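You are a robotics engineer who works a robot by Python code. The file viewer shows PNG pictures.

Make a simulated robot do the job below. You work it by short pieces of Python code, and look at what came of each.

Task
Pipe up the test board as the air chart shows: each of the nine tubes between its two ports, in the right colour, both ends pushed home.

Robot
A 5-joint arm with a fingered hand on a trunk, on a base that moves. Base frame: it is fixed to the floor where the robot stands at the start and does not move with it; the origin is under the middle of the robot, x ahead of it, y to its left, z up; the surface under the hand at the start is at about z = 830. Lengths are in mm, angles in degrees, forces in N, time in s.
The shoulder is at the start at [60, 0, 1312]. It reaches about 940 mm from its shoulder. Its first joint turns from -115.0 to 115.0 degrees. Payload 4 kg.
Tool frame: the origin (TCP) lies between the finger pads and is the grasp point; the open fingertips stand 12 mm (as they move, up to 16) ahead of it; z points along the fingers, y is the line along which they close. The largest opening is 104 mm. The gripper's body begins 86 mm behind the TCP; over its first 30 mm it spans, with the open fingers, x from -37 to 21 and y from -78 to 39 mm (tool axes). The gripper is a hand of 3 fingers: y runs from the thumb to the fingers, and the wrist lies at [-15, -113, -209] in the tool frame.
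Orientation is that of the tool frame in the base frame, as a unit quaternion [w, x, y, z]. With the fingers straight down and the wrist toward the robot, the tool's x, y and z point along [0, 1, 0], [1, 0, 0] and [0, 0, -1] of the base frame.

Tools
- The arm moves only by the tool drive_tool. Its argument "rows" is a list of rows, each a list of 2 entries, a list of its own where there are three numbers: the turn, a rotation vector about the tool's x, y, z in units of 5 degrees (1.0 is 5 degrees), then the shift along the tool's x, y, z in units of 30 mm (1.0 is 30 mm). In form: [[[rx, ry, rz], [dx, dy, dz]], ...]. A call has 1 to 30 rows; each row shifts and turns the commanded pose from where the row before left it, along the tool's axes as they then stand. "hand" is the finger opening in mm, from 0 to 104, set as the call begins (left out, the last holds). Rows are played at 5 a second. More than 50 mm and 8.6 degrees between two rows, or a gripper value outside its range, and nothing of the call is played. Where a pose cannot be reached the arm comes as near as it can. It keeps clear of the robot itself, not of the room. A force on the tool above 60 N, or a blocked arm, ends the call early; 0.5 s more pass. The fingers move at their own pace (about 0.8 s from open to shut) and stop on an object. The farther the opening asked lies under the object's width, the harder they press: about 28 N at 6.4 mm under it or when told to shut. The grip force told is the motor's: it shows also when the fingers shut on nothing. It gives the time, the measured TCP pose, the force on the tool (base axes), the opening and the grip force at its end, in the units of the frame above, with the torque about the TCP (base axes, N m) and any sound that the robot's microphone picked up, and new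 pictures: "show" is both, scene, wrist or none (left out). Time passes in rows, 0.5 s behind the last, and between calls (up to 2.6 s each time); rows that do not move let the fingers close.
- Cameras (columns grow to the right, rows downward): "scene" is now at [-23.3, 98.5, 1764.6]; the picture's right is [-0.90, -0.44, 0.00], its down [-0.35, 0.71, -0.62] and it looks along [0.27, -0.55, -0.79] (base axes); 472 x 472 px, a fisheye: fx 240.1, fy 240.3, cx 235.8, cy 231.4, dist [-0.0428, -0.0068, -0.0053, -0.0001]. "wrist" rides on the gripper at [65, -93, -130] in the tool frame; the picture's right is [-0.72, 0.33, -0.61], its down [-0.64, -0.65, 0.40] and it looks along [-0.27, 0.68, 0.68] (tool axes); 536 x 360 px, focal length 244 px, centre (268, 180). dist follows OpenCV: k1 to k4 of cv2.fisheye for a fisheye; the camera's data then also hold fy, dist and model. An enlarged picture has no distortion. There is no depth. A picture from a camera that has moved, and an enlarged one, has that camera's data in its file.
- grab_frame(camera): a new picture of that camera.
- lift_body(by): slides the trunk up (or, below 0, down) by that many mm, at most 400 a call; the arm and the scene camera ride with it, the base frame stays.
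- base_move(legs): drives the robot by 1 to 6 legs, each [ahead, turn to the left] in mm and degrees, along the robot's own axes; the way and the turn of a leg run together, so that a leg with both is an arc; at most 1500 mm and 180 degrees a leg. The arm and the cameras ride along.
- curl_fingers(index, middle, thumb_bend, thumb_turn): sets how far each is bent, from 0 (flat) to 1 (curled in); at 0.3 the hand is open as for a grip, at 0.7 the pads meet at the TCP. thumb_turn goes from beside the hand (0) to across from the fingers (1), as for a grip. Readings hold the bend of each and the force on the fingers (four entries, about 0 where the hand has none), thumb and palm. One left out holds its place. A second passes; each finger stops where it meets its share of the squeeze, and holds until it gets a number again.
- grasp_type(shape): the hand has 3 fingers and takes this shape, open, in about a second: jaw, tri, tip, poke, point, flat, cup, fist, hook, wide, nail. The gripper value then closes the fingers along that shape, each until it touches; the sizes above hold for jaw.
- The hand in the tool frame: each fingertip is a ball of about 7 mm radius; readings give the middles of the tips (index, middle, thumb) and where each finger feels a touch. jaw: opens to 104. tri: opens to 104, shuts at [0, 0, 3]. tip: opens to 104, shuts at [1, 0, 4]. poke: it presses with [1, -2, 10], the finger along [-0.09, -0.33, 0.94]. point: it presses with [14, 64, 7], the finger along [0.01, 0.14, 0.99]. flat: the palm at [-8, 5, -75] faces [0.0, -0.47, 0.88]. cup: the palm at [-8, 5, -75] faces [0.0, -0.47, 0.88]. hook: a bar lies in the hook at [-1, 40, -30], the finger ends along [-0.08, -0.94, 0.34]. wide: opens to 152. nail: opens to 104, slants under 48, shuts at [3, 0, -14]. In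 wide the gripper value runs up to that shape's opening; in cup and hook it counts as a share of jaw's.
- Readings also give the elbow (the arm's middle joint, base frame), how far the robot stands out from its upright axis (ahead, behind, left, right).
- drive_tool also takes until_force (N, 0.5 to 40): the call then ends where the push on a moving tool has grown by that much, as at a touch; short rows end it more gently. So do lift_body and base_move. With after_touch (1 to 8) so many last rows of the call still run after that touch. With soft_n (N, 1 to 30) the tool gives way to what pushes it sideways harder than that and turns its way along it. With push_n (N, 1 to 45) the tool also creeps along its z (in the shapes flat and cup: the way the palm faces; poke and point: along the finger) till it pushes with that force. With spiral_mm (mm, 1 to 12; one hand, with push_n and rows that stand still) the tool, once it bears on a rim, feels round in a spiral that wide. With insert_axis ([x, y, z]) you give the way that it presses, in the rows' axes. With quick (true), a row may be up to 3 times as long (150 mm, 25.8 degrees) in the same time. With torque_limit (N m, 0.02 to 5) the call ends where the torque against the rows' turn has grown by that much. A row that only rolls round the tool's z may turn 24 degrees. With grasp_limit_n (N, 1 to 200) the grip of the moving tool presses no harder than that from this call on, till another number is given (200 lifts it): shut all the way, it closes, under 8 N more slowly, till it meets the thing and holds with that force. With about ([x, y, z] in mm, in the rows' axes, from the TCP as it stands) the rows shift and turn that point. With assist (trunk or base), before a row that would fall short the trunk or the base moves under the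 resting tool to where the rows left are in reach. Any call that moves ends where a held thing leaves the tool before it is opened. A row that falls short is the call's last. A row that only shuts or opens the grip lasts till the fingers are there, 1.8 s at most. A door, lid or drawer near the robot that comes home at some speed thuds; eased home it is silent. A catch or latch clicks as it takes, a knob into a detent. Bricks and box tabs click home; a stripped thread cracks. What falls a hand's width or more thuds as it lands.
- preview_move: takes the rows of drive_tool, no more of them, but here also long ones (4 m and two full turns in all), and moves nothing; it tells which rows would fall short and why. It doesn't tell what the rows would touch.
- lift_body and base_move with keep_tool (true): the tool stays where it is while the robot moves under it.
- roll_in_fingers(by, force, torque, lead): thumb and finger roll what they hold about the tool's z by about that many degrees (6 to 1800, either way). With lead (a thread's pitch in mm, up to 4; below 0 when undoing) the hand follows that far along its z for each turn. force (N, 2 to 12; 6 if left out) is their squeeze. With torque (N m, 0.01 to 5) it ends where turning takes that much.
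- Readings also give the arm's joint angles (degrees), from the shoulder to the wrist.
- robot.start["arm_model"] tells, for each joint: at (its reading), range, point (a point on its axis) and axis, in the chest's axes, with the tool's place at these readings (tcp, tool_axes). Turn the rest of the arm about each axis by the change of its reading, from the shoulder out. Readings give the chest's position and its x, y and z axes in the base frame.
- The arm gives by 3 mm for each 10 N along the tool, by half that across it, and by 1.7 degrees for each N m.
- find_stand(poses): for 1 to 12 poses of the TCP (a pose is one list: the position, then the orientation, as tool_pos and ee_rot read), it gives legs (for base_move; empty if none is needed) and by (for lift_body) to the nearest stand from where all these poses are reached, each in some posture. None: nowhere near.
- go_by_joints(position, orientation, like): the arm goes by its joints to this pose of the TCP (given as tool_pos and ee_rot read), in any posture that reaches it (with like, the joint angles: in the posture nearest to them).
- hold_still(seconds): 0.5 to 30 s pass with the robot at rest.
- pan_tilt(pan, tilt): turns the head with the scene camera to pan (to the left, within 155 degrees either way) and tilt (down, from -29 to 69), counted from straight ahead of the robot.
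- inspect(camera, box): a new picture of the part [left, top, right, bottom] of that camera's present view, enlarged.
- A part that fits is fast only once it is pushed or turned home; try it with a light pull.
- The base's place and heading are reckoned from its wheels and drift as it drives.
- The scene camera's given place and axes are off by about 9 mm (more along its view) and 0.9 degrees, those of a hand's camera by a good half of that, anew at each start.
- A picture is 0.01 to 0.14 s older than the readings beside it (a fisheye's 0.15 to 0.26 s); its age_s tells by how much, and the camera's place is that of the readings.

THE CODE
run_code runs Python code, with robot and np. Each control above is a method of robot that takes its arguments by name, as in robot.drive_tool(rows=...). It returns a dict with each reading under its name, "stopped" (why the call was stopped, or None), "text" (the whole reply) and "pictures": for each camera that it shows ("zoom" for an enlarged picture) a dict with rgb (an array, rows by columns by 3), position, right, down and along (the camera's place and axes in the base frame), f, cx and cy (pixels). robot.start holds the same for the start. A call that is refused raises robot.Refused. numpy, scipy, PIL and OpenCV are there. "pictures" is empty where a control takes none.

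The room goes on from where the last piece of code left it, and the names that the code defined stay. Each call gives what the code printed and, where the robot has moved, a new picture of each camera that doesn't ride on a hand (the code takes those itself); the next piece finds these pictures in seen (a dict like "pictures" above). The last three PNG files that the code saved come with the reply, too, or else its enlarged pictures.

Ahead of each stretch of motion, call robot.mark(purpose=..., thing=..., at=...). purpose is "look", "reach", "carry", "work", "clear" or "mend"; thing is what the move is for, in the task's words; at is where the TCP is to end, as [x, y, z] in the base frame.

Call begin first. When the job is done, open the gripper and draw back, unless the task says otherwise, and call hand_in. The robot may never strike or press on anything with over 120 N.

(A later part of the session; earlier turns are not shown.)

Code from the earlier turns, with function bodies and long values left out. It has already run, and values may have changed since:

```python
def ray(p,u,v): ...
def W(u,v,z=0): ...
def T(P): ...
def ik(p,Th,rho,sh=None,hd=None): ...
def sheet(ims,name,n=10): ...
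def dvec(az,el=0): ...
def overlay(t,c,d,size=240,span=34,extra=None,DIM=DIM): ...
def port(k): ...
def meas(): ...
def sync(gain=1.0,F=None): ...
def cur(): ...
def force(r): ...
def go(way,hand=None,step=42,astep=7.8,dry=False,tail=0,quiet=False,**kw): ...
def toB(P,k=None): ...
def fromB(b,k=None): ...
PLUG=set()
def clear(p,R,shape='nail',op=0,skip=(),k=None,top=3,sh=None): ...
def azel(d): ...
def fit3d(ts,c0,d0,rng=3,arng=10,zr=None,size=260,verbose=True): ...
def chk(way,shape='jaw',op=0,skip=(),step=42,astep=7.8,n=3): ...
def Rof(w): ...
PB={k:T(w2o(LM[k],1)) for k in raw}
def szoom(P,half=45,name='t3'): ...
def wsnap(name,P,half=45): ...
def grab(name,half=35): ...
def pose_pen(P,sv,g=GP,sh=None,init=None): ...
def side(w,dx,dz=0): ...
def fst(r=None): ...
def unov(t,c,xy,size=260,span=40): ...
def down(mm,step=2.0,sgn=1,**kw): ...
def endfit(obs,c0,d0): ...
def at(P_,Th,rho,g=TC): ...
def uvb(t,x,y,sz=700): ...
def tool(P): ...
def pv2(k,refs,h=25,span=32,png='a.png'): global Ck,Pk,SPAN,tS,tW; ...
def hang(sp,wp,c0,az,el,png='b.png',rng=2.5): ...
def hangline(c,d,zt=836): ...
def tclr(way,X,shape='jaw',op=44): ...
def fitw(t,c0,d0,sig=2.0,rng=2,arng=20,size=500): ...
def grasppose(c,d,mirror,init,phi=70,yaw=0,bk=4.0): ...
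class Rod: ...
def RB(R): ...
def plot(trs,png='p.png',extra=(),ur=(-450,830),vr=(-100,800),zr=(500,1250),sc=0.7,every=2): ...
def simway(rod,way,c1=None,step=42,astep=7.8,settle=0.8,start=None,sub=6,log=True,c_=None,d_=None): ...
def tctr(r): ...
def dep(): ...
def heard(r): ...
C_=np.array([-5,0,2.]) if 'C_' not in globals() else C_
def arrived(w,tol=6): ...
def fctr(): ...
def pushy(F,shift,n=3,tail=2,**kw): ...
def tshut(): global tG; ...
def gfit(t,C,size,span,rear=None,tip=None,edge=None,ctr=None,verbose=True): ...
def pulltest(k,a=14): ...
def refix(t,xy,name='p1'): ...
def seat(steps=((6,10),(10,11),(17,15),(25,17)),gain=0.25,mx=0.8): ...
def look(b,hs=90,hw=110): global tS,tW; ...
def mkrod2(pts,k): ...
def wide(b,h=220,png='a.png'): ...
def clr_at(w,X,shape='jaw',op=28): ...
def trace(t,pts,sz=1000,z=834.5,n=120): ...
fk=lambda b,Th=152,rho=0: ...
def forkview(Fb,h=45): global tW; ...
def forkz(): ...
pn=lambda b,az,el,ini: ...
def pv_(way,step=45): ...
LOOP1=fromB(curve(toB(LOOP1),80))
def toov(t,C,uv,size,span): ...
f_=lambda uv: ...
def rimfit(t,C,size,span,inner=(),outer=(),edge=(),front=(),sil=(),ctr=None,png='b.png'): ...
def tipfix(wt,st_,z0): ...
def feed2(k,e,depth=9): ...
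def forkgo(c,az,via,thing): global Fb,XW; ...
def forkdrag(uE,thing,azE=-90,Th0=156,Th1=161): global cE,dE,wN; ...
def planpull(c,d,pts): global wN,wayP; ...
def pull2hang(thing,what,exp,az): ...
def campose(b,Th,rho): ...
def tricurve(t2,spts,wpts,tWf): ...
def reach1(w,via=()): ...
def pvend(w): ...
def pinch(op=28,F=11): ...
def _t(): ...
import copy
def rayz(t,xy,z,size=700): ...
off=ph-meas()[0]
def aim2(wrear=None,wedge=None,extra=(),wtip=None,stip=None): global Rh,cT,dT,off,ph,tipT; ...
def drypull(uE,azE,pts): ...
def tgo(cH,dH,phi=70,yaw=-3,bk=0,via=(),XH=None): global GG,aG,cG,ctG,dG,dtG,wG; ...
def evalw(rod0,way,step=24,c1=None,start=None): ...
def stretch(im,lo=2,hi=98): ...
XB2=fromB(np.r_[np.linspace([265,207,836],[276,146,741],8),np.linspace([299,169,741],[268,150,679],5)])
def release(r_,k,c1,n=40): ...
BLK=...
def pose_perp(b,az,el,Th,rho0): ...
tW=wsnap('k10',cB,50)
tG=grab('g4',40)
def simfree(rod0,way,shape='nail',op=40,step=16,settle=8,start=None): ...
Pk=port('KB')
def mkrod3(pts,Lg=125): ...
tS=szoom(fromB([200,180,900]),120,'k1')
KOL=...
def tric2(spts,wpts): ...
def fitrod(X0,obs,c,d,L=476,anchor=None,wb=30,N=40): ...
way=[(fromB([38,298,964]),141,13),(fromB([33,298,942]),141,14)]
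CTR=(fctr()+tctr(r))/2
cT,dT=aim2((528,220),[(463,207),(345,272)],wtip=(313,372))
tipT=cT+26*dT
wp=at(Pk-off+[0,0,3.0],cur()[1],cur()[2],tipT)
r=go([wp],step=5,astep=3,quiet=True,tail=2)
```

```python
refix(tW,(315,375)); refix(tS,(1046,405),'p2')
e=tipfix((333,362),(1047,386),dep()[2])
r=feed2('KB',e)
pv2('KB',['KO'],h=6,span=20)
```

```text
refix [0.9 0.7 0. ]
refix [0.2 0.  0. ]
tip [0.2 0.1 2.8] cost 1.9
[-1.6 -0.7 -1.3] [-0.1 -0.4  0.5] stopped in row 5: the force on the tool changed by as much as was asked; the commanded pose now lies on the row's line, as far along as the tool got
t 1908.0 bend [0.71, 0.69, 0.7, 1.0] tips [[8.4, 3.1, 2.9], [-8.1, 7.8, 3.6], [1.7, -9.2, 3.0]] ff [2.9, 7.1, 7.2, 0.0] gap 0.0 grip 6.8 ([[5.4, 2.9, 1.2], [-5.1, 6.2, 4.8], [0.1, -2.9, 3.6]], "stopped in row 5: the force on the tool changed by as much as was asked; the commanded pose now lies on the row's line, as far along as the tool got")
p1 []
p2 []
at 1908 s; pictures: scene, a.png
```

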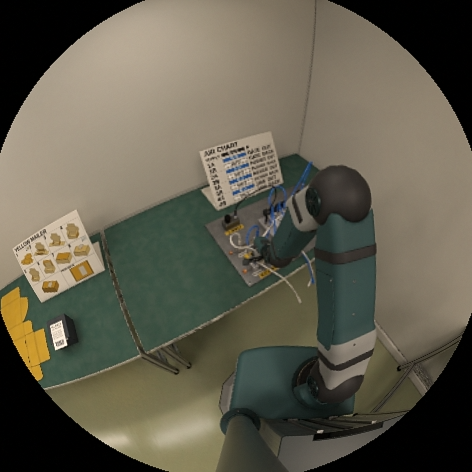

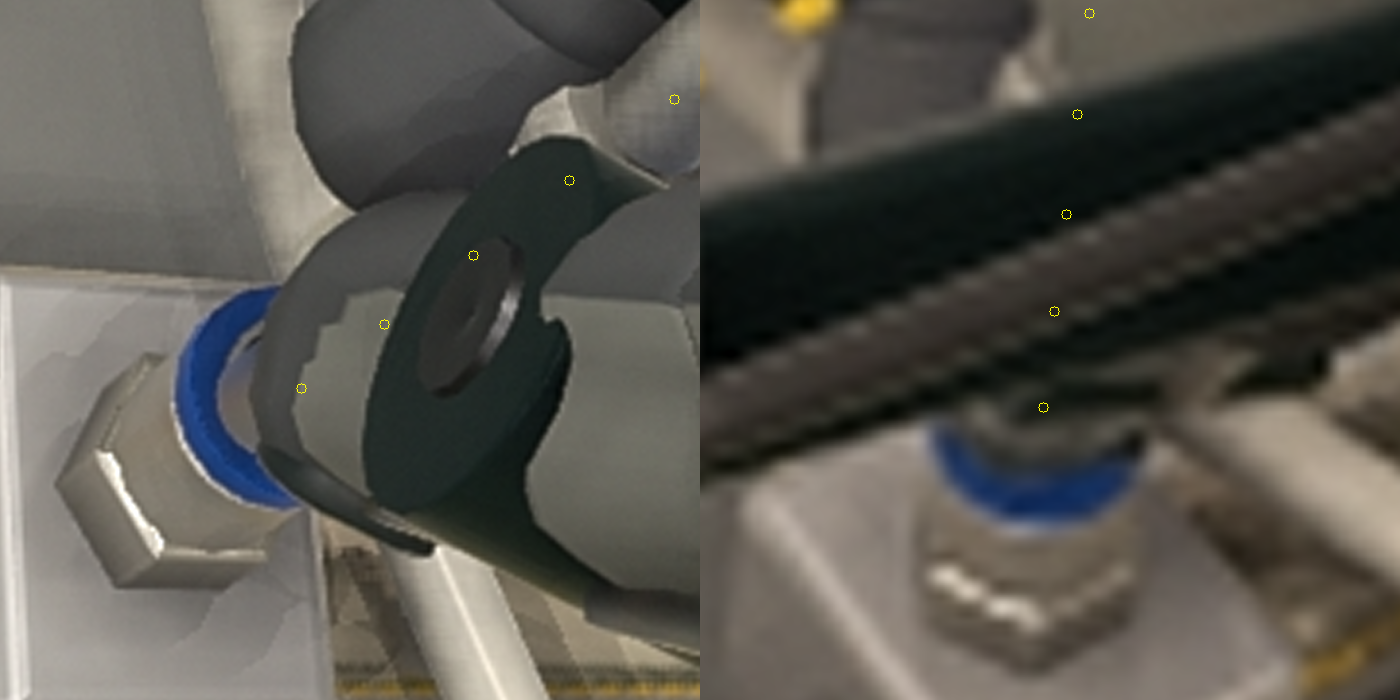

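```python
p0,th,rh=cur(); p0=meas()[0]
r=go([(p0+[0,0,2.8],th,rh),(p0+W(1.4,1.3,2.8),th,rh)],step=2.8,quiet=True); print(dep(),T(force(r)).round(1))
r=down(10,2,until_force=2.5); print(dep(),T(force(r)).round(1),r['stopped']); fst(r)
pv2('KB',['KO'],h=6,span=20)
```

```text
[-0.1  1.2  0.7] [-0.3 -0.9 -0.6]
[ 1.1  1.1 -2.9] [-0.9 -0.4  0.2] stopped in row 5: the force on the tool changed by as much as was asked; the commanded pose now lies on the row's line, as far along as the tool got
t 1910.1 bend [0.71, 0.69, 0.7, 1.0] tips [[8.4, 3.1, 2.9], [-8.1, 7.8, 3.6], [1.7, -9.2, 3.0]] ff [2.9, 7.0, 7.3, 0.0] gap 0.0 grip 6.9 ([[5.5, 3.1, 1.7], [-5.0, 6.5, 4.5], [0.9, -3.8, 3.5]], "stopped in row 5: the force on the tool changed by as much as was asked; the commanded pose now lies on the row's line, as far along as the tool got")
p1 []
p2 []
at 1910 s; pictures: scene, a.png
```

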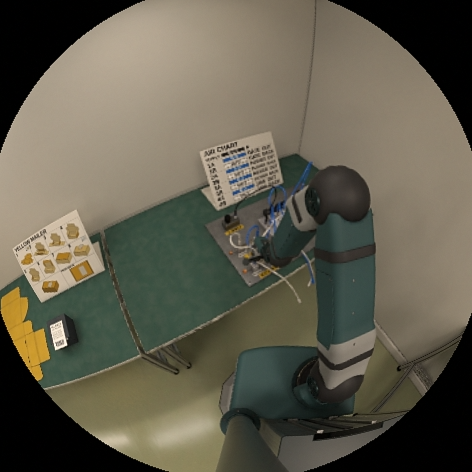

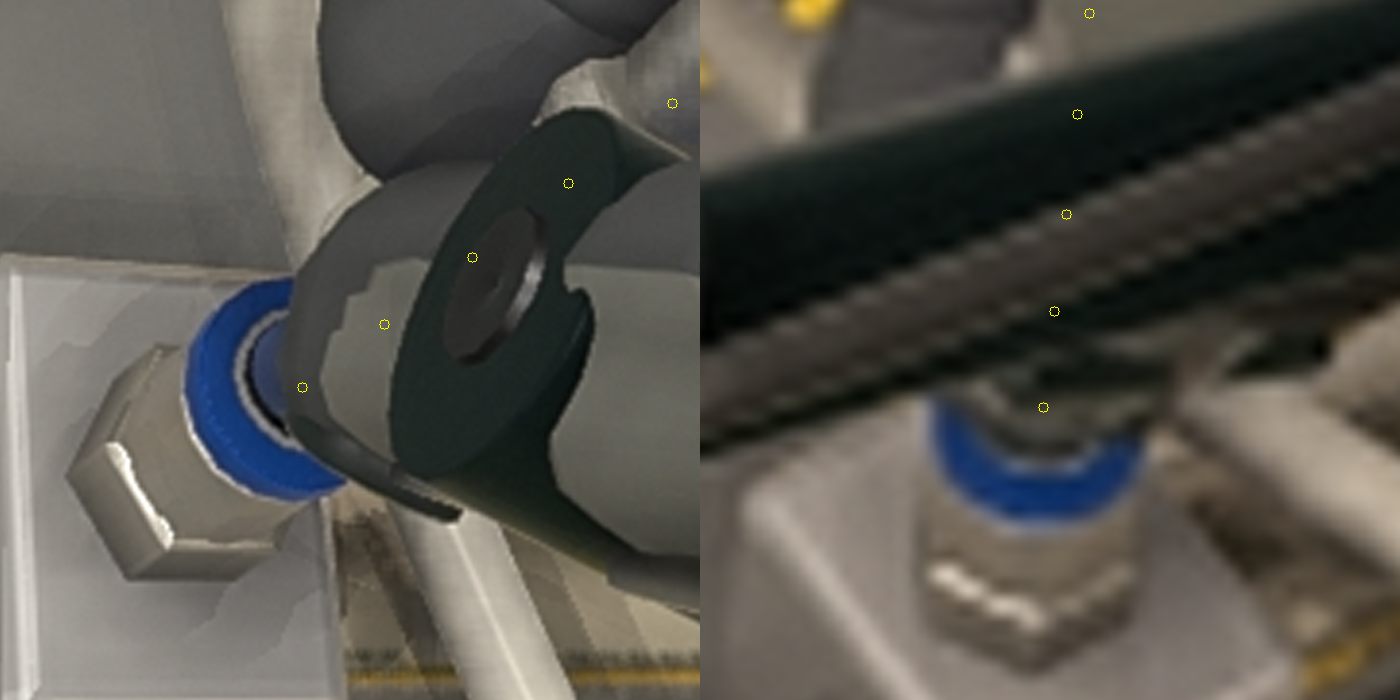

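```python
r=seat(steps=((6,9),(11,10.5)))
pv2('KB',['KO'],h=12,span=26)
```

```text
[ 0.2  2.  -6.2] [-0.  -1.1  5. ] None []
t 1911.5 bend [0.71, 0.69, 0.7, 1.0] tips [[8.3, 2.8, 3.2], [-9.0, 8.4, 3.6], [1.7, -9.2, 3.0]] ff [2.3, 7.6, 10.7, 0.1] gap 0.0 grip 9.6 ([[6.9, 3.2, 0.2], [-4.9, 5.2, 6.8], [0.3, -3.7, 4.4]], None)
[ -0.9   2.5 -11.4] [ 0.7 -2.8  8.6] None []
t 1912.9 bend [0.71, 0.7, 0.69, 1.0] tips [[8.3, 2.8, 3.2], [-10.0, 6.7, 3.5], [1.7, -9.2, 3.0]] ff [3.2, 9.4, 12.5, 0.0] gap 0.0 grip 11.1 ([[6.7, 3.5, 1.4], [-5.6, 4.9, 6.8], [1.1, -4.2, 3.2]], None)
p1 []
p2 []
at 1913 s; pictures: scene, a.png
```

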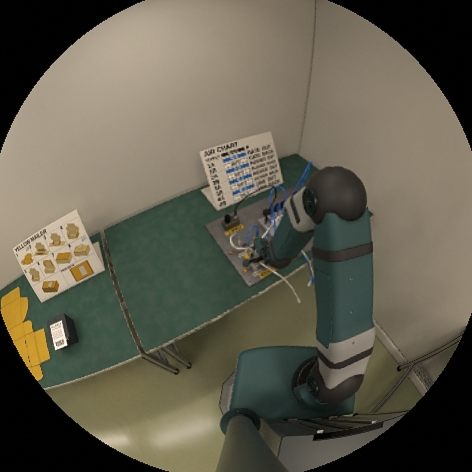

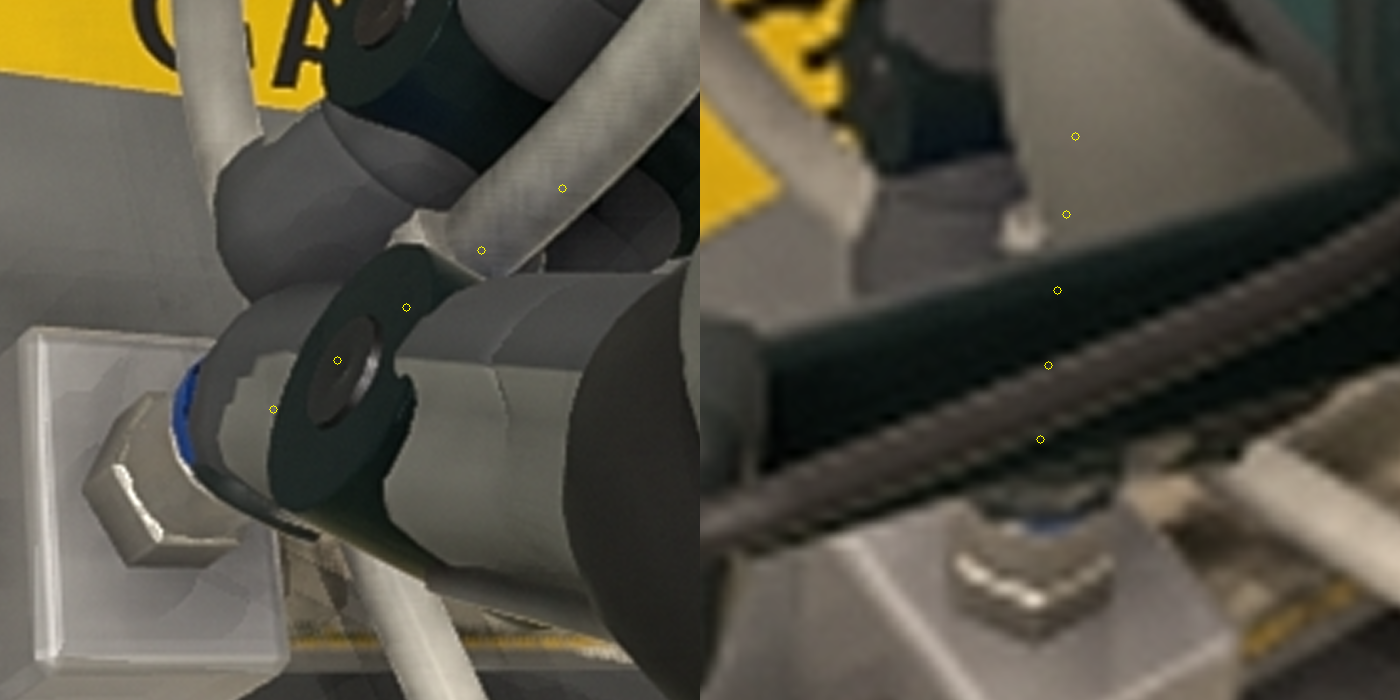

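```python
r=pushy(18,W(0.2,-1.0,0),n=2,tail=4,grasp_limit_n=12)
if heard(r): im=pulltest('KB',12); sheet([im],'a.png',1)
else: pv2('KB',['KO'],h=12,span=26)
```

```text
[  0.    0.4 -18.2] [-0.6 -3.8 11.3] None ['heard: snap']
t 1914.5 bend [0.71, 0.7, 0.69, 1.0] tips [[9.0, 1.5, 3.1], [-10.0, 6.7, 3.5], [3.0, -8.2, 3.3]] ff [2.7, 11.6, 14.5, 0.1] gap 0.0 grip 12.2 ([[5.7, 3.0, -0.3], [-5.2, 3.9, 8.4], [0.7, -3.3, 2.7]], None)
pull dz 2.3 [  1.1  -1.4 -10. ] None
t 1915.6 bend [0.71, 0.69, 0.69, 1.0] tips [[9.0, 1.5, 3.1], [-9.3, 7.4, 3.5], [3.0, -8.2, 3.3]] ff [2.5, 10.0, 9.9, 0.0] gap 0.0 grip 12.4 ([[7.5, 3.3, -1.7], [-5.0, 5.4, 8.1], [1.7, -3.7, 3.9]], None)
at 1916 s; pictures: scene, a.png
```

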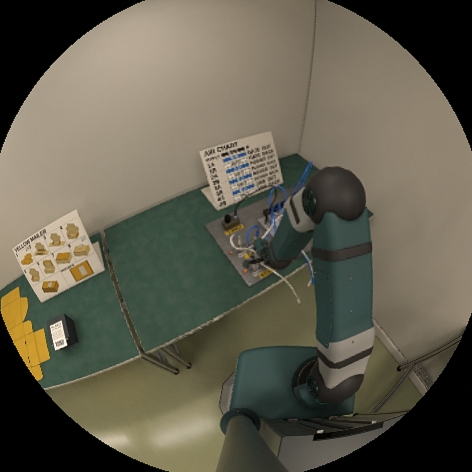

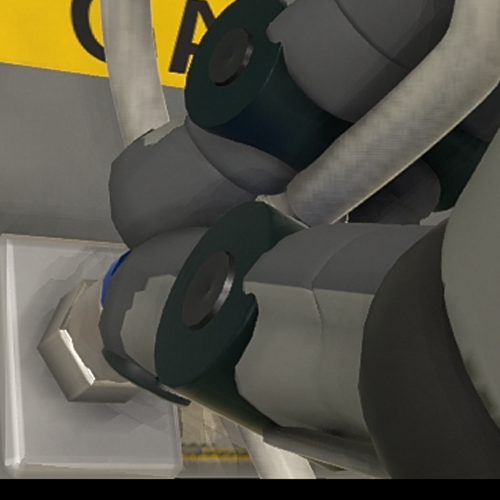

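```python
PLUG.add('KB')
w0=cur(); w0=(meas()[0]-[0,0,1.8],w0[1],w0[2]); w1=(w0[0]+[0,0,14],w0[1],w0[2]); w2=(side(w0,26)[0]+[0,0,42],w0[1],w0[2]); w3=(fromB([125,232,985]),148,8)
chk([w1,w2,w3],'jaw',24,step=8); print(pv_([w1,w2,w3]))
robot.mark(purpose='clear',thing='white tube at KICKER BACK',at=[float(x) for x in w3[0].round()])
r=go([w0],step=3,hand=22,tail=2,quiet=True,grasp_limit_n=200); fst(r)
r=go([w1,w2,w3],step=18,quiet=True); print(r['stopped'],arrived(w3),T(force(r)).round(1)); fst(r)
t2=wide([130,220,820],200)
```

```text
18 rows; least [(0.2, 'palm-KBt', 0), (3.8, 'palm-KBt', 1), (7.0, 'middle-KOt', 8)] IK bad [] q end [ -9.  22. 130.  -4.   8.]
(4, 'every row is in reach')
t 1917.2 bend [0.61, 0.62, 0.62, 1.0] tips [[8.0, 19.2, 4.5], [-9.4, 17.6, 3.7], [-0.4, -18.7, 2.8]] ff [0.1, 0.1, 0.1, 0.1] gap 23.2 grip 0.0 ('', None)
None True [-0.3  0.5  0.7]
t 1919.6 bend [0.61, 0.62, 0.62, 1.0] tips [[9.4, 18.2, 3.9], [-9.4, 17.6, 3.7], [-0.4, -18.7, 2.8]] ff [0.1, 0.0, 0.0, 0.0] gap 20.5 grip 0.0 ('', None)
at 1920 s; pictures: scene, a.png
```

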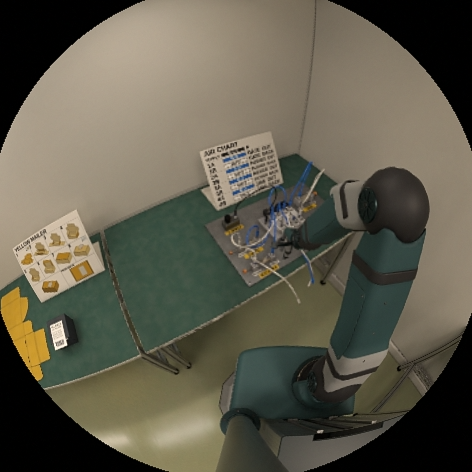

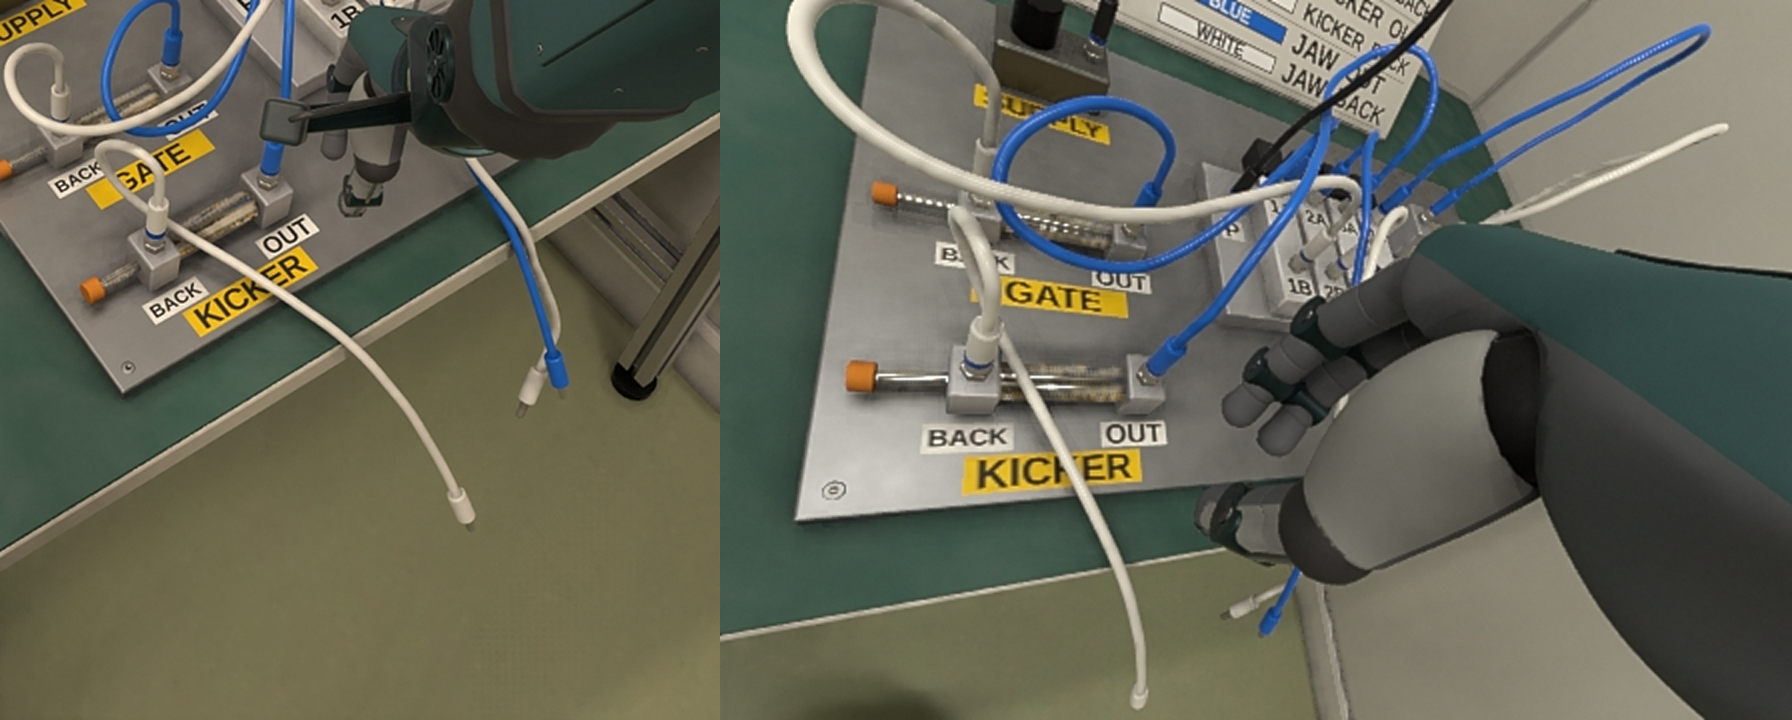

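```python
tWf=robot.grab_frame(camera='wrist')['pictures']['wrist']
def t3w(s,w):
    a=ray(t2,*uvb(t2,s[0],s[1],720)); b=ray(tWf,(w[0]-720)/2,w[1]/2); oa,ob=t2['position'],tWf['position']; x=np.linalg.lstsq(np.c_[a,-b],ob-oa,rcond=None)[0]; A=oa+a*x[0]; B=ob+b*x[1]; print(toB((A+B)/2).round(),np.linalg.norm(A-B).round(1)); return toB((A+B)/2)
exp=t3w((461,507),(1138,697)); print(rayz(t2,(352,345),836,720).round())
dE=dvec(-75,-68); wG=grasppose(fromB(exp),dE,False,(145,20),phi=70,yaw=-3,bk=-1); print(toB(wG[0]).round(),np.round(wG[1:]),ik(*wG).round(),clear(wG[0],Rof(wG),'jaw',30,top=2))
XH=hangline(fromB(exp),dE)
way=[(fromB([190,140,930]),148,6),(fromB([222,80,810]),146,6),side(wG,62,8)]
print([toB(w[0]).round() for w in way]); chk(way+[wG],'jaw',32); tclr(way+[wG],XH,op=28); tclr(way+[wG],XB2,op=32); print(pv_(way+[wG]))
```

```text
[171. 116. 712.] 0.6
[127. 202. 836.]
[172. 115. 715.] [150.   0.] [  5.  68. 122. -41.   0.] [('index-table', 48.3), ('palm-board', 95.4)]
[array([190., 140., 930.]), array([222.,  80., 810.]), array([215.,  71., 723.])]
11 rows; least [(47.9, 'index-table', 10), (49.1, 'index-KOt', 0), (64.5, 'index-table', 9)] IK bad [] q end [  5.  68. 122. -41.   0.]
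tube clearance [(11.7, 'palm', 28), (16.2, 'index', 27), (22.1, 'index', 26)] of 29
tube clearance [(41.9, 'index', 24), (42.9, 'index', 23), (43.5, 'middle', 25)] of 29
(11, 'every row is in reach')
at 1920 s; pictures: scene
```

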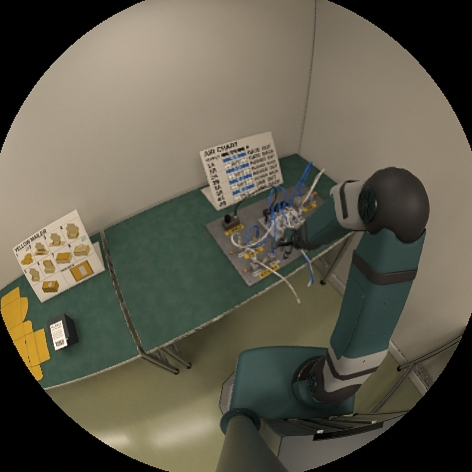

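```python
robot.mark(purpose='reach',thing='white tube from KICKER BACK, second end',at=[float(x) for x in wG[0].round()])
r=go(way,step=34,hand=32,quiet=True); print(r['stopped'],arrived(way[-1]))
look(exp+[0,0,10],55,65)
```

```text
None True
at 1922 s; pictures: scene, a.png
```

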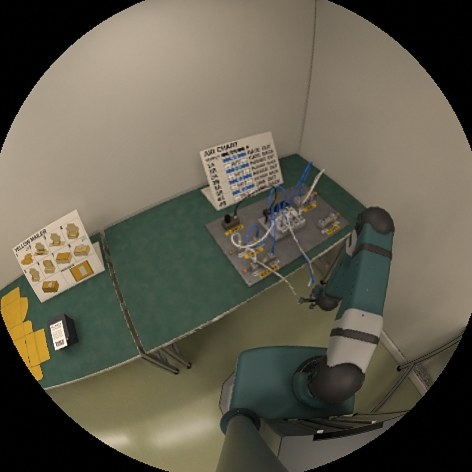

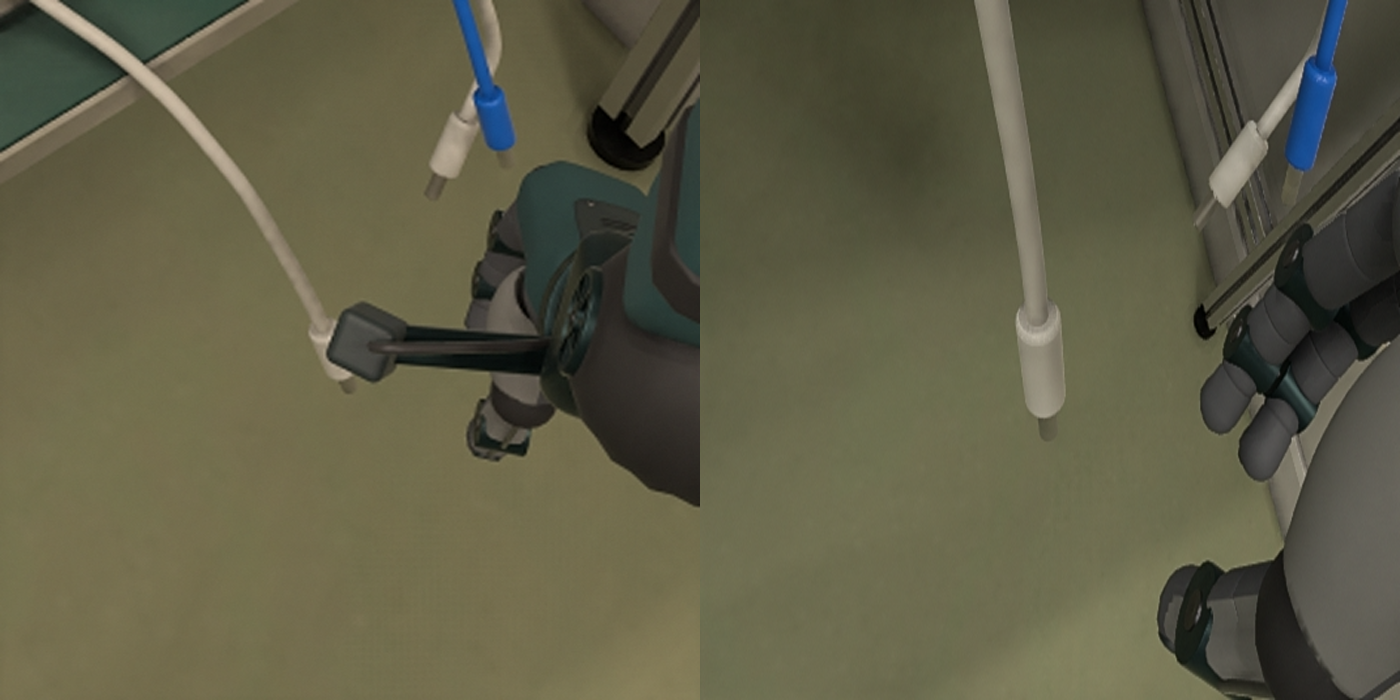

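```python
c_=fromB(exp); c1,d1,sc,im=fitw(tW,c_,dvec(-72,-70),sig=1.0,rng=4,arng=8,size=400); print(toB(c1).round(1),np.round(azel(d1)),sc)
c2,d2=hang([(348,388),(340,368),(322,329)],[(1048,435),(1045,406),(1037,318)],exp,-72,-70)
sheet([im],'c.png',1)
```

```text
[173.3 116.6 712.4] [-59. -65.] 0.42388786790340066
B [175.7 118.4 704.3] az,el [-67. -61.] tip [181.3 107.3 681.5] cost 2.4
B [177.9 119.5 700.3] az,el [-66.  -61.9] scores [np.float64(0.42), np.float64(0.53)]
at 1922 s; pictures: b.png, c.png
```

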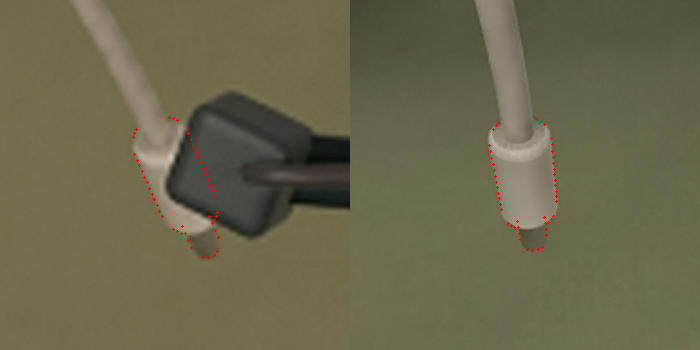

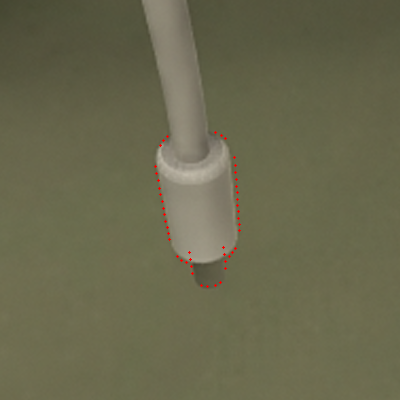

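```python
tW62=tW; cH=fromB([176,118.3,704]); dH=dvec(-65,-63); XH=hangline(cH,dH)
wG=grasppose(cH,dH,False,cur()[1:],phi=70,yaw=-3,bk=-1); print(np.round(wG[1:]))
r=go([side(wG,26)],hand=32,step=20,quiet=True,tail=1,grasp_limit_n=7); sync()
tW=wsnap('k13',cH,45); tS=szoom(cH,45,'k12')
c,d,ims=fit3d([tW62,tW,tS],cH,dH,rng=6,arng=6,size=400); sheet(ims,'b.png',3); print(T(c-cH).round(1))
c1,d1,sc,im=fitw(tW,c,d,sig=1.0,rng=3,arng=5,size=400); print(toB(c1).round(1),np.round(azel(d1)),sc); sheet([im],'c.png',1)
```

```text
[151.  -9.]
B [178.1 120.1 701.3] az,el [-20.2 -63.8] scores [np.float64(0.33), np.float64(0.41), np.float64(0.58)]
[ 2.2  1.7 -2.7]
[179.2 123.8 702.6] [  8. -60.] 0.45864765158558557
at 1924 s; pictures: scene, b.png, c.png
```

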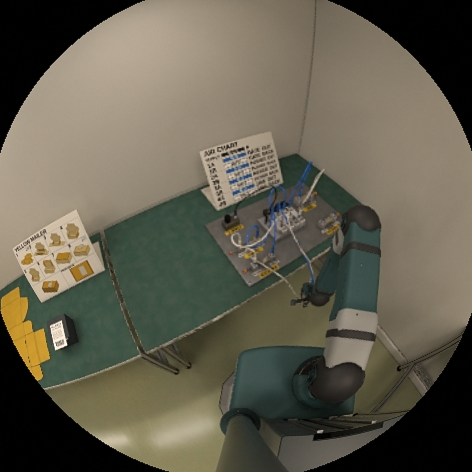

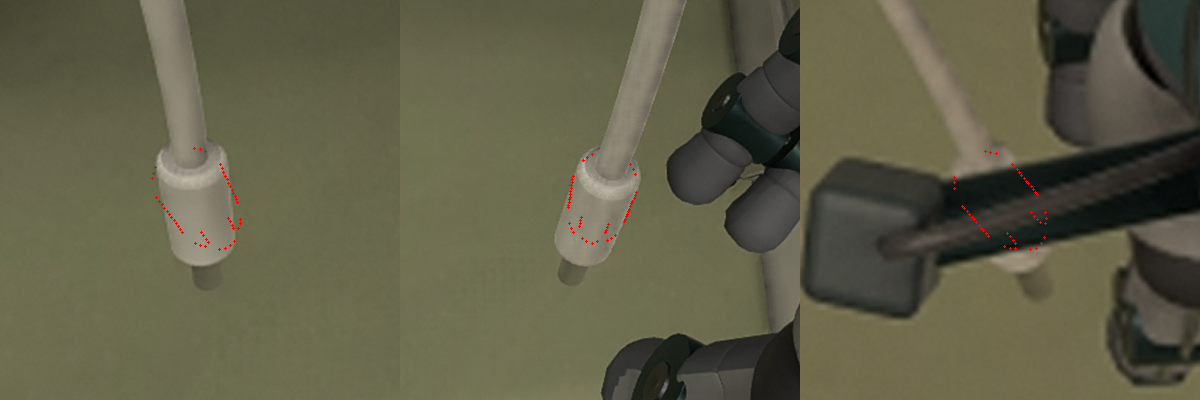

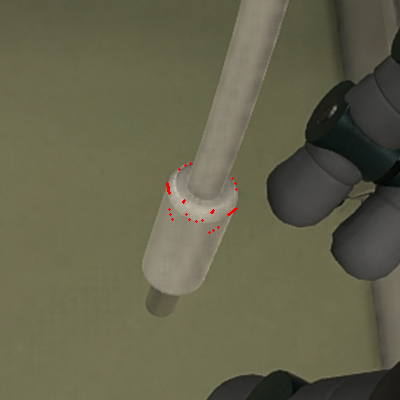

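```python
obs=[(tW62,unov(tW62,c,(206,279),400,40),26,0.5),(tW62,unov(tW62,c,(189,160),400,40),-12.7,0.5),(tW,unov(tW,c,(172,273),400,40),26,0.5),(tW,unov(tW,c,(213,167),400,40),-12.7,0.5)]
c2,d2=endfit(obs,cH,dH)
c3,d3,ims=fit3d([tW62,tW],c2,d2,rng=1.5,arng=3,size=400)
c1,d1,sc,im=fitw(tW,c2,d2,sig=1.0,rng=1.5,arng=3,size=400); print(toB(c1).round(1),np.round(azel(d1)),sc); sheet(ims+[im],'b.png',3)
```

```text
B [175.6 118.5 704.8] az,el [-65. -62.] tip [181.4 107.9 681.8] cost 0.5
B [177.8 119.1 700.2] az,el [-67.6 -60.5] scores [np.float64(0.49), np.float64(0.52)]
[175.1 118.  704.3] [-64. -62.] 0.5184604516593829
at 1924 s; pictures: b.png
```

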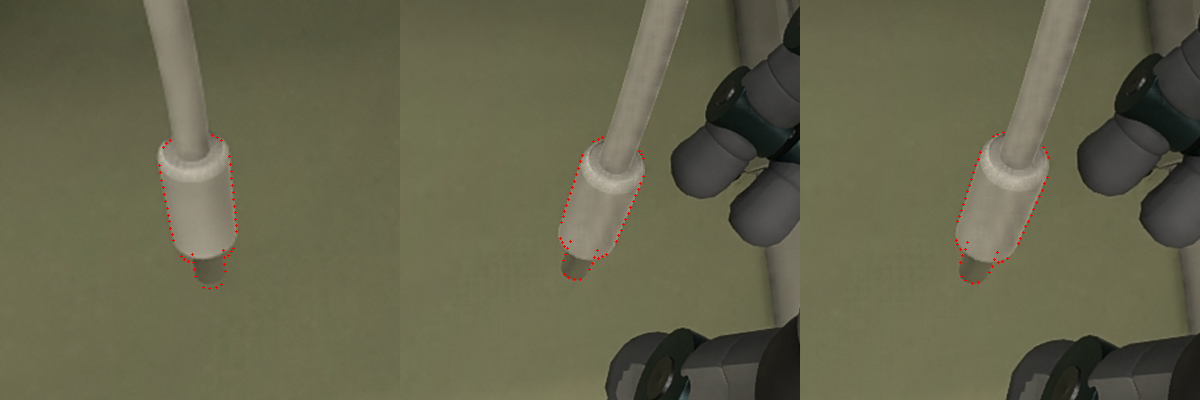

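```python
cG=(c2+c1+c3)/3; dG=(d2+d1)/np.linalg.norm(d2+d1); GG=np.array([0.8,0.8,3.8])
wG=grasppose(cG,dG,False,cur()[1:],phi=71,yaw=-3,bk=0); print(np.round(wG[1:]))
r=go([wG],step=13,hand=24,quiet=True,tail=1); ctG,dtG=tool(cG),meas()[1].T@dG; print(ctG.round(1),dtG.round(2))
aG=grab('g2',36); c_=np.array([0.8,0.8,3.8]); sheet([overlay(aG,c_,dtG,600,30,extra=[(c_-12.7*dtG,0.4)])],'a.png',1)
```

```text
[152. -12.]
[ 0.1 -0.7  4. ] [-0.33 -0.05  0.94]
at 1925 s; pictures: scene, a.png
```

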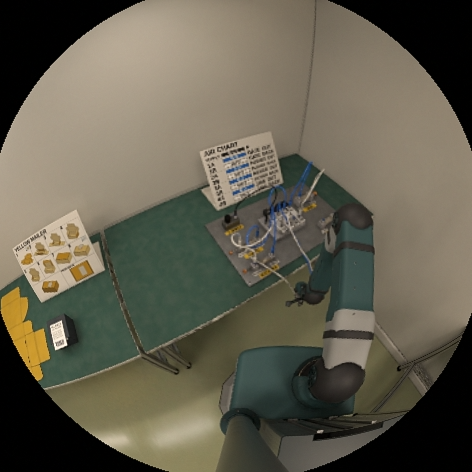

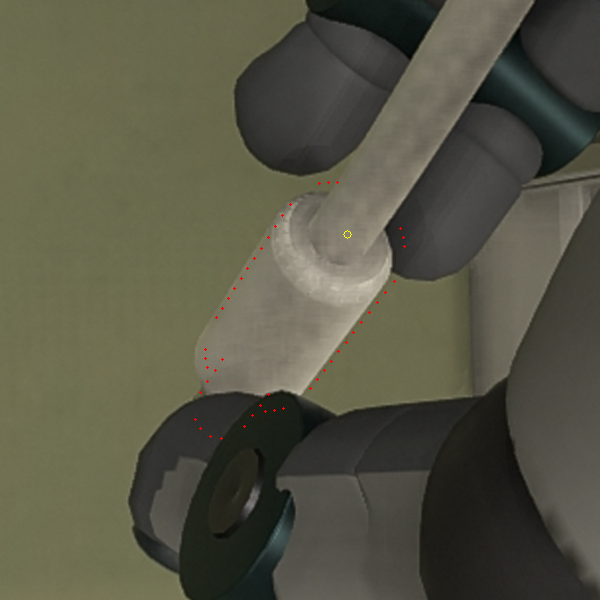

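```python
r=tshut(); sheet([overlay(tG,C_,None,600,30)],'a.png',1)
```

```text
t 1926.9 bend [0.69, 0.69, 0.68, 1.0] tips [[9.1, 7.9, 4.0], [-6.7, 7.5, 4.4], [0.2, -11.0, 3.0]] ff [3.3, 3.4, 6.1, 0.1] gap 4.7 grip 7.1 ([[5.9, 5.0, 1.9], [-3.9, 4.8, 8.0], [0.5, -4.6, 4.8]], None)
   axis pts [[2.2, 1.6, -0.5], [-0.9, 1.9, 11.8], [0.8, 0.8, 6.3]]
t 1927.5 bend [0.69, 0.69, 0.68, 1.0] tips [[9.1, 7.9, 4.0], [-6.7, 7.5, 4.4], [0.2, -11.0, 3.0]] ff [3.3, 3.5, 6.2, 0.0] gap 4.7 grip 6.5 ([[5.5, 5.8, 1.3], [-3.7, 5.1, 8.9], [1.8, -4.7, 4.1]], None)
   axis pts [[1.4, 3.4, -1.7], [-0.9, 2.8, 13.2], [3.2, 0.7, 5.0]]
at 1928 s; pictures: scene, a.png
```

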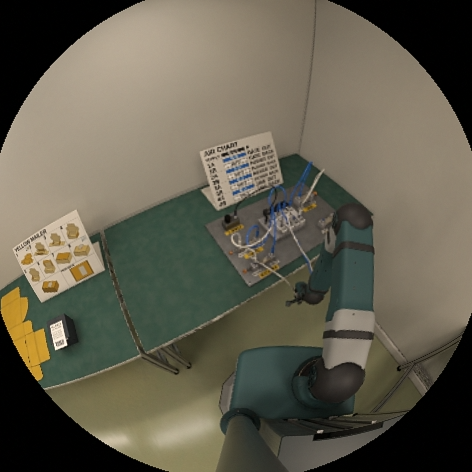

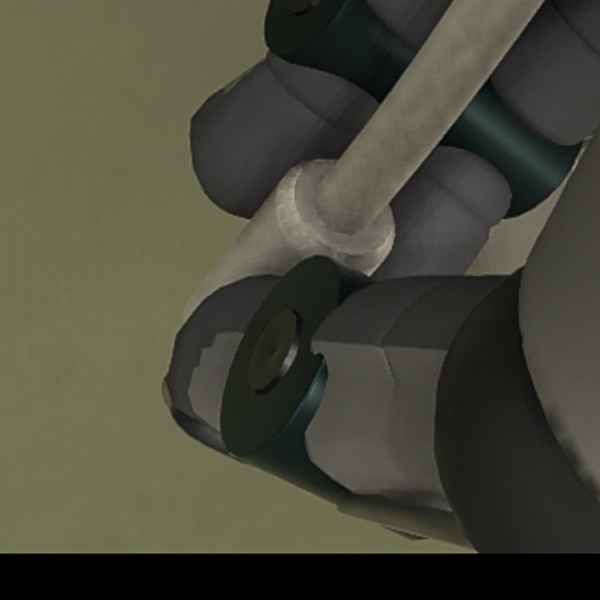

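```python
CTR=(fctr()+tctr(r))/2; dT=dtG.copy(); print(CTR.round(1))
cT,dT=gfit(tG,C_,600,30,rear=(346,208),tip=(188,392),edge=[(278,192),(200,285)]); tipT=cT+26*dT
Pk=port('3B'); wp=pose_pen(Pk+[0,0,16],dT,tipT,init=(140,15)); print(toB(wp[0]).round(),np.round(wp[1:]),clear(wp[0],Rof(wp),'jaw',4,top=3))
p,R=meas(); c=toB(p+R@cT); d=RB(R)@dT; c1K=np.array(PB['KB'])+[0,0,13.]
rodK=Rod([c,c-d*50,(127,202,838),(85,280,870),(62,325,885),(45,350,915),(42,345,950),(52,318,955),c1K+[0,0,30],c1K],Lg=120,me=30,N=40)
for i in range(30): rodK.step(c,d,c1K,np.array([0,0,-1.]),h=0.05,it=3,damp=10)
way=[(fromB([205,98,800]),152,-6),(fromB([222,120,905]),153,-2),(fromB([235,175,1010]),149,0),(fromB([262,265,1095]),143,2),(fromB([315,335,1065]),141,6),(fromB([330,372,1000]),140,10)]
chk(way+[wp],'jaw',4,step=28); print(pv_(way+[wp])); tclr(way,XB2,op=4)
r_=copy.deepcopy(rodK); tr=simway(r_,way+[wp],c1=c1K,step=28,log=3); r2=release(r_,'3B',c1K)
plot(tr+[(None,r2.x,None)],extra=[BLK,KOL,LOOP1,r_.x],ur=(-100,600),vr=(50,650),sc=1.0,zr=(600,1300),every=3)
```

```text
[1.2 1.  4.3]
c [0.6 0.8 5.8] d [-0.26 -0.1   0.96] tip [-6.  -1.8 30.8] cost 0.3
[332. 392. 948.] [135.  21.] [('middle-4Bt', -5.6), ('thumb-2Bt', 13.0), ('middle-4B', 13.4)]
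26 rows; least [(-5.6, 'middle-4Bt', 25), (-4.8, 'middle-4Bt', 24), (6.6, 'middle-4Bt', 23)] IK bad [] q end [-1. 53. 85. -3. 21.]
(17, 'every row is in reach')
tube clearance [(52.1, 'middle', 2), (52.6, 'middle', 1), (54.0, 'middle', 3)] of 44
3 [198.  99. 769.] [152.  -8.] end [ 54. 306. 899.] [-111.  -87.] pull(x,y) [10. -3.] []
6 [213. 106. 849.] [152.  -4.] end [ 54. 306. 899.] [-111.  -87.] pull(x,y) [28. -3.] []
9 [225. 128. 927.] [153.  -1.] end [ 54. 306. 899.] [-112.  -87.] pull(x,y) [128.   8.] []
12 [233. 167. 999.] [150.  -0.] end [ 54. 306. 899.] [-111.  -87.] pull(x,y) [187.  20.] []
15 [ 245.  217. 1064.] [146.   1.] end [ 54. 306. 899.] [-109.  -86.] pull(x,y) [194.  -3.] []
18 [ 273.  282. 1093.] [142.   3.] end [ 54. 306. 899.] [-125.  -85.] pull(x,y) [146. -60.] []
21 [ 318.  341. 1059.] [141.   6.] end [ 54. 306. 899.] [-125.  -85.] pull(x,y) [ 121. -131.] []
24 [331. 378. 987.] [139.  12.] end [ 54. 306. 899.] [-127.  -85.] pull(x,y) [ 30. -88.] []
27 [332. 392. 948.] [135.  21.] end [ 54. 306. 899.] [-127.  -85.] pull(x,y) [ 10. -62.] [[14.0, -29.0, -31.0], [15.0, -41.0, -33.0]]
30 [332. 392. 948.] [135.  21.] end [ 54. 306. 899.] [-128.  -85.] pull(x,y) [ 10. -62.] [[14.0, -29.0, -31.0], [15.0, -41.0, -32.0]]
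at 1928 s; pictures: scene, p.png
```

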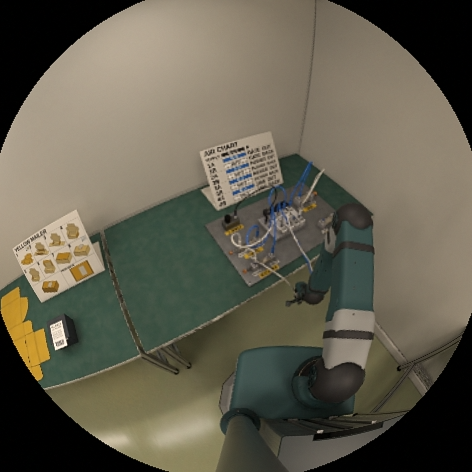

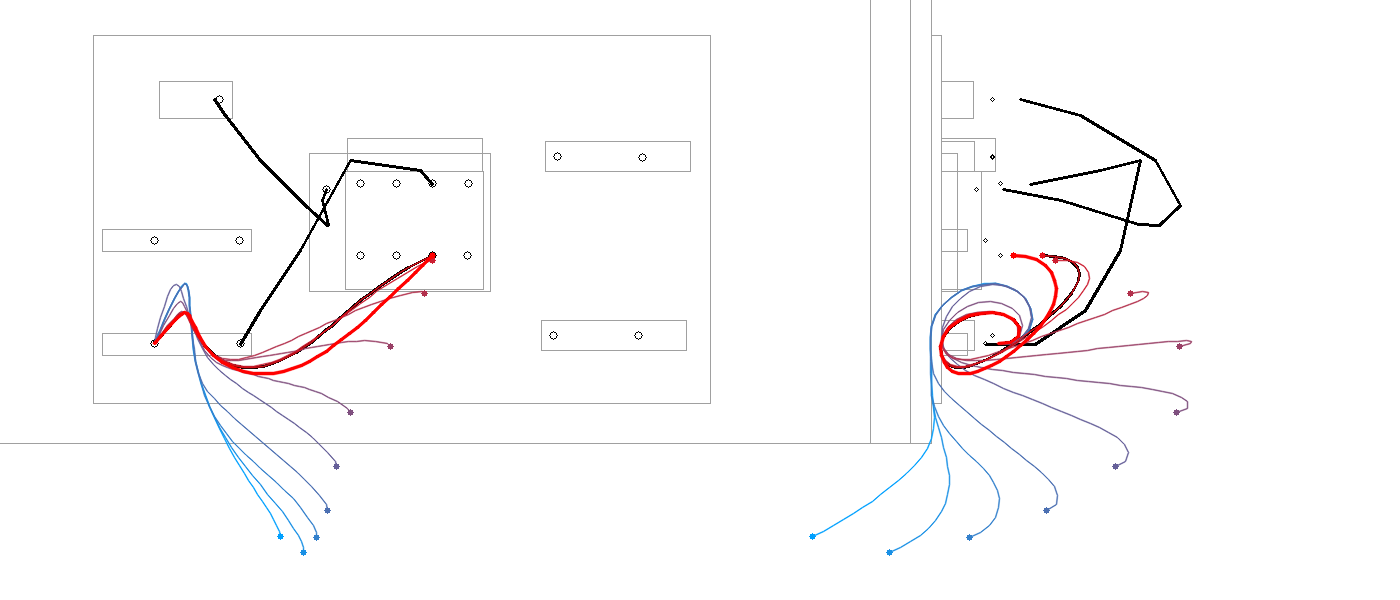

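```python
X0=np.array([c,c-d*50,(140,175,815),(127,203,840),(100,250,868),(80,290,882),(68,320,893),(52,345,920),(44,340,950),(50,315,953),c1K+[0,0,26],c1K]); print(np.linalg.norm(np.diff(X0,axis=0),axis=1).sum())
rodK=Rod(X0,Lg=120,me=30,N=40)
for i in range(40): rodK.step(c,d,c1K,np.array([0,0,-1.]),h=0.01,it=3,damp=60)
r_=copy.deepcopy(rodK); tr=simway(r_,way+[wp],c1=c1K,step=28,log=3); r2=release(r_,'3B',c1K)
plot([(None,rodK.x,None)]+tr+[(None,r2.x,None)],extra=[BLK,KOL,LOOP1,r_.x],ur=(-100,600),vr=(50,650),sc=1.0,zr=(600,1300),every=3)
```

```text
467.4549567080603
3 [198.  99. 769.] [152.  -8.] end [ 54. 306. 899.] [-122.  -89.] pull(x,y) [ 10. -12.] []
6 [213. 106. 849.] [152.  -4.] end [ 54. 306. 899.] [-96. -89.] pull(x,y) [21. -0.] []
9 [225. 128. 927.] [153.  -1.] end [ 54. 306. 899.] [-96. -88.] pull(x,y) [46. 11.] []
12 [233. 167. 999.] [150.  -0.] end [ 54. 306. 899.] [-89. -88.] pull(x,y) [62. 10.] []
15 [ 245.  217. 1064.] [146.   1.] end [ 54. 306. 899.] [-112.  -89.] pull(x,y) [10. 27.] []
18 [ 273.  282. 1093.] [142.   3.] end [ 54. 306. 899.] [-69. -90.] pull(x,y) [17. -6.] []
21 [ 318.  341. 1059.] [141.   6.] end [ 54. 306. 899.] [-98. -90.] pull(x,y) [ 16. -11.] []
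24 [331. 378. 987.] [139.  12.] end [ 54. 306. 899.] [-110.  -90.] pull(x,y) [12. -9.] []
27 [332. 392. 948.] [135.  21.] end [ 54. 306. 899.] [-140.  -90.] pull(x,y) [ 6. -9.] [[80.0, -94.0, -118.0]]
30 [332. 392. 948.] [135.  21.] end [ 54. 306. 899.] [-140.  -90.] pull(x,y) [ 6. -9.] [[80.0, -94.0, -118.0]]
at 1928 s; pictures: p.png
```

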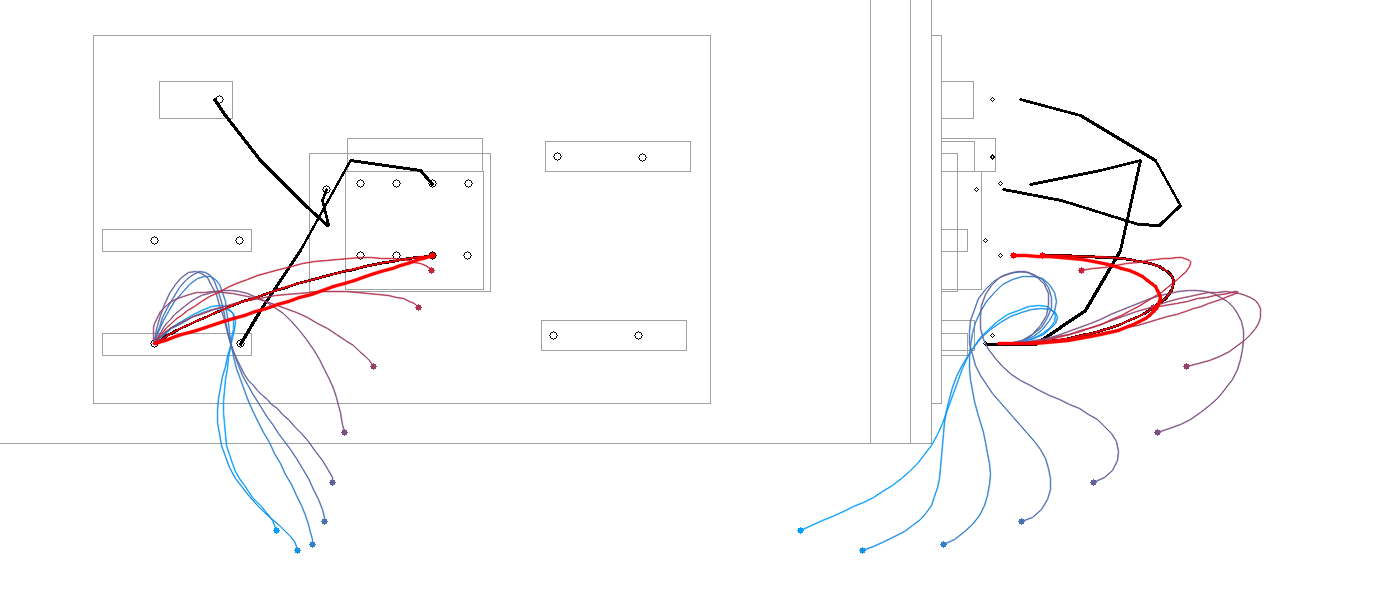

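```python
robot.mark(purpose='carry',thing='white tube from KICKER BACK, second end to 3B',at=[float(x) for x in wp[0].round()])
w1=[(fromB([200,100,800]),152,-6),(fromB([205,125,905]),153,-4),(fromB([205,180,1010]),149,-2),(fromB([232,255,1095]),143,2)]
print(pv_(w1))
r=go(w1,step=24,quiet=True); print(r['stopped'],arrived(w1[-1]),T(force(r)).round(1)); fst(r)
t2=wide([170,330,990],190); tG2=grab('g4',32); sheet([overlay(tG2,cT,dT,600,30)],'b.png',1)
```

```text
(11, 'every row is in reach')
None True [ 1.3 -0.5 -0.4]
t 1932.0 bend [0.67, 0.7, 0.68, 1.0] tips [[10.0, 9.9, 4.2], [-9.5, 7.1, 3.3], [2.4, -9.8, 3.0]] ff [3.6, 4.1, 6.6, 0.0] gap 4.6 grip 6.8 ([[6.5, 5.9, 2.2], [-5.5, 4.0, 9.1], [1.6, -5.5, 4.5]], None)
at 1935 s; pictures: scene, a.png, b.png
```

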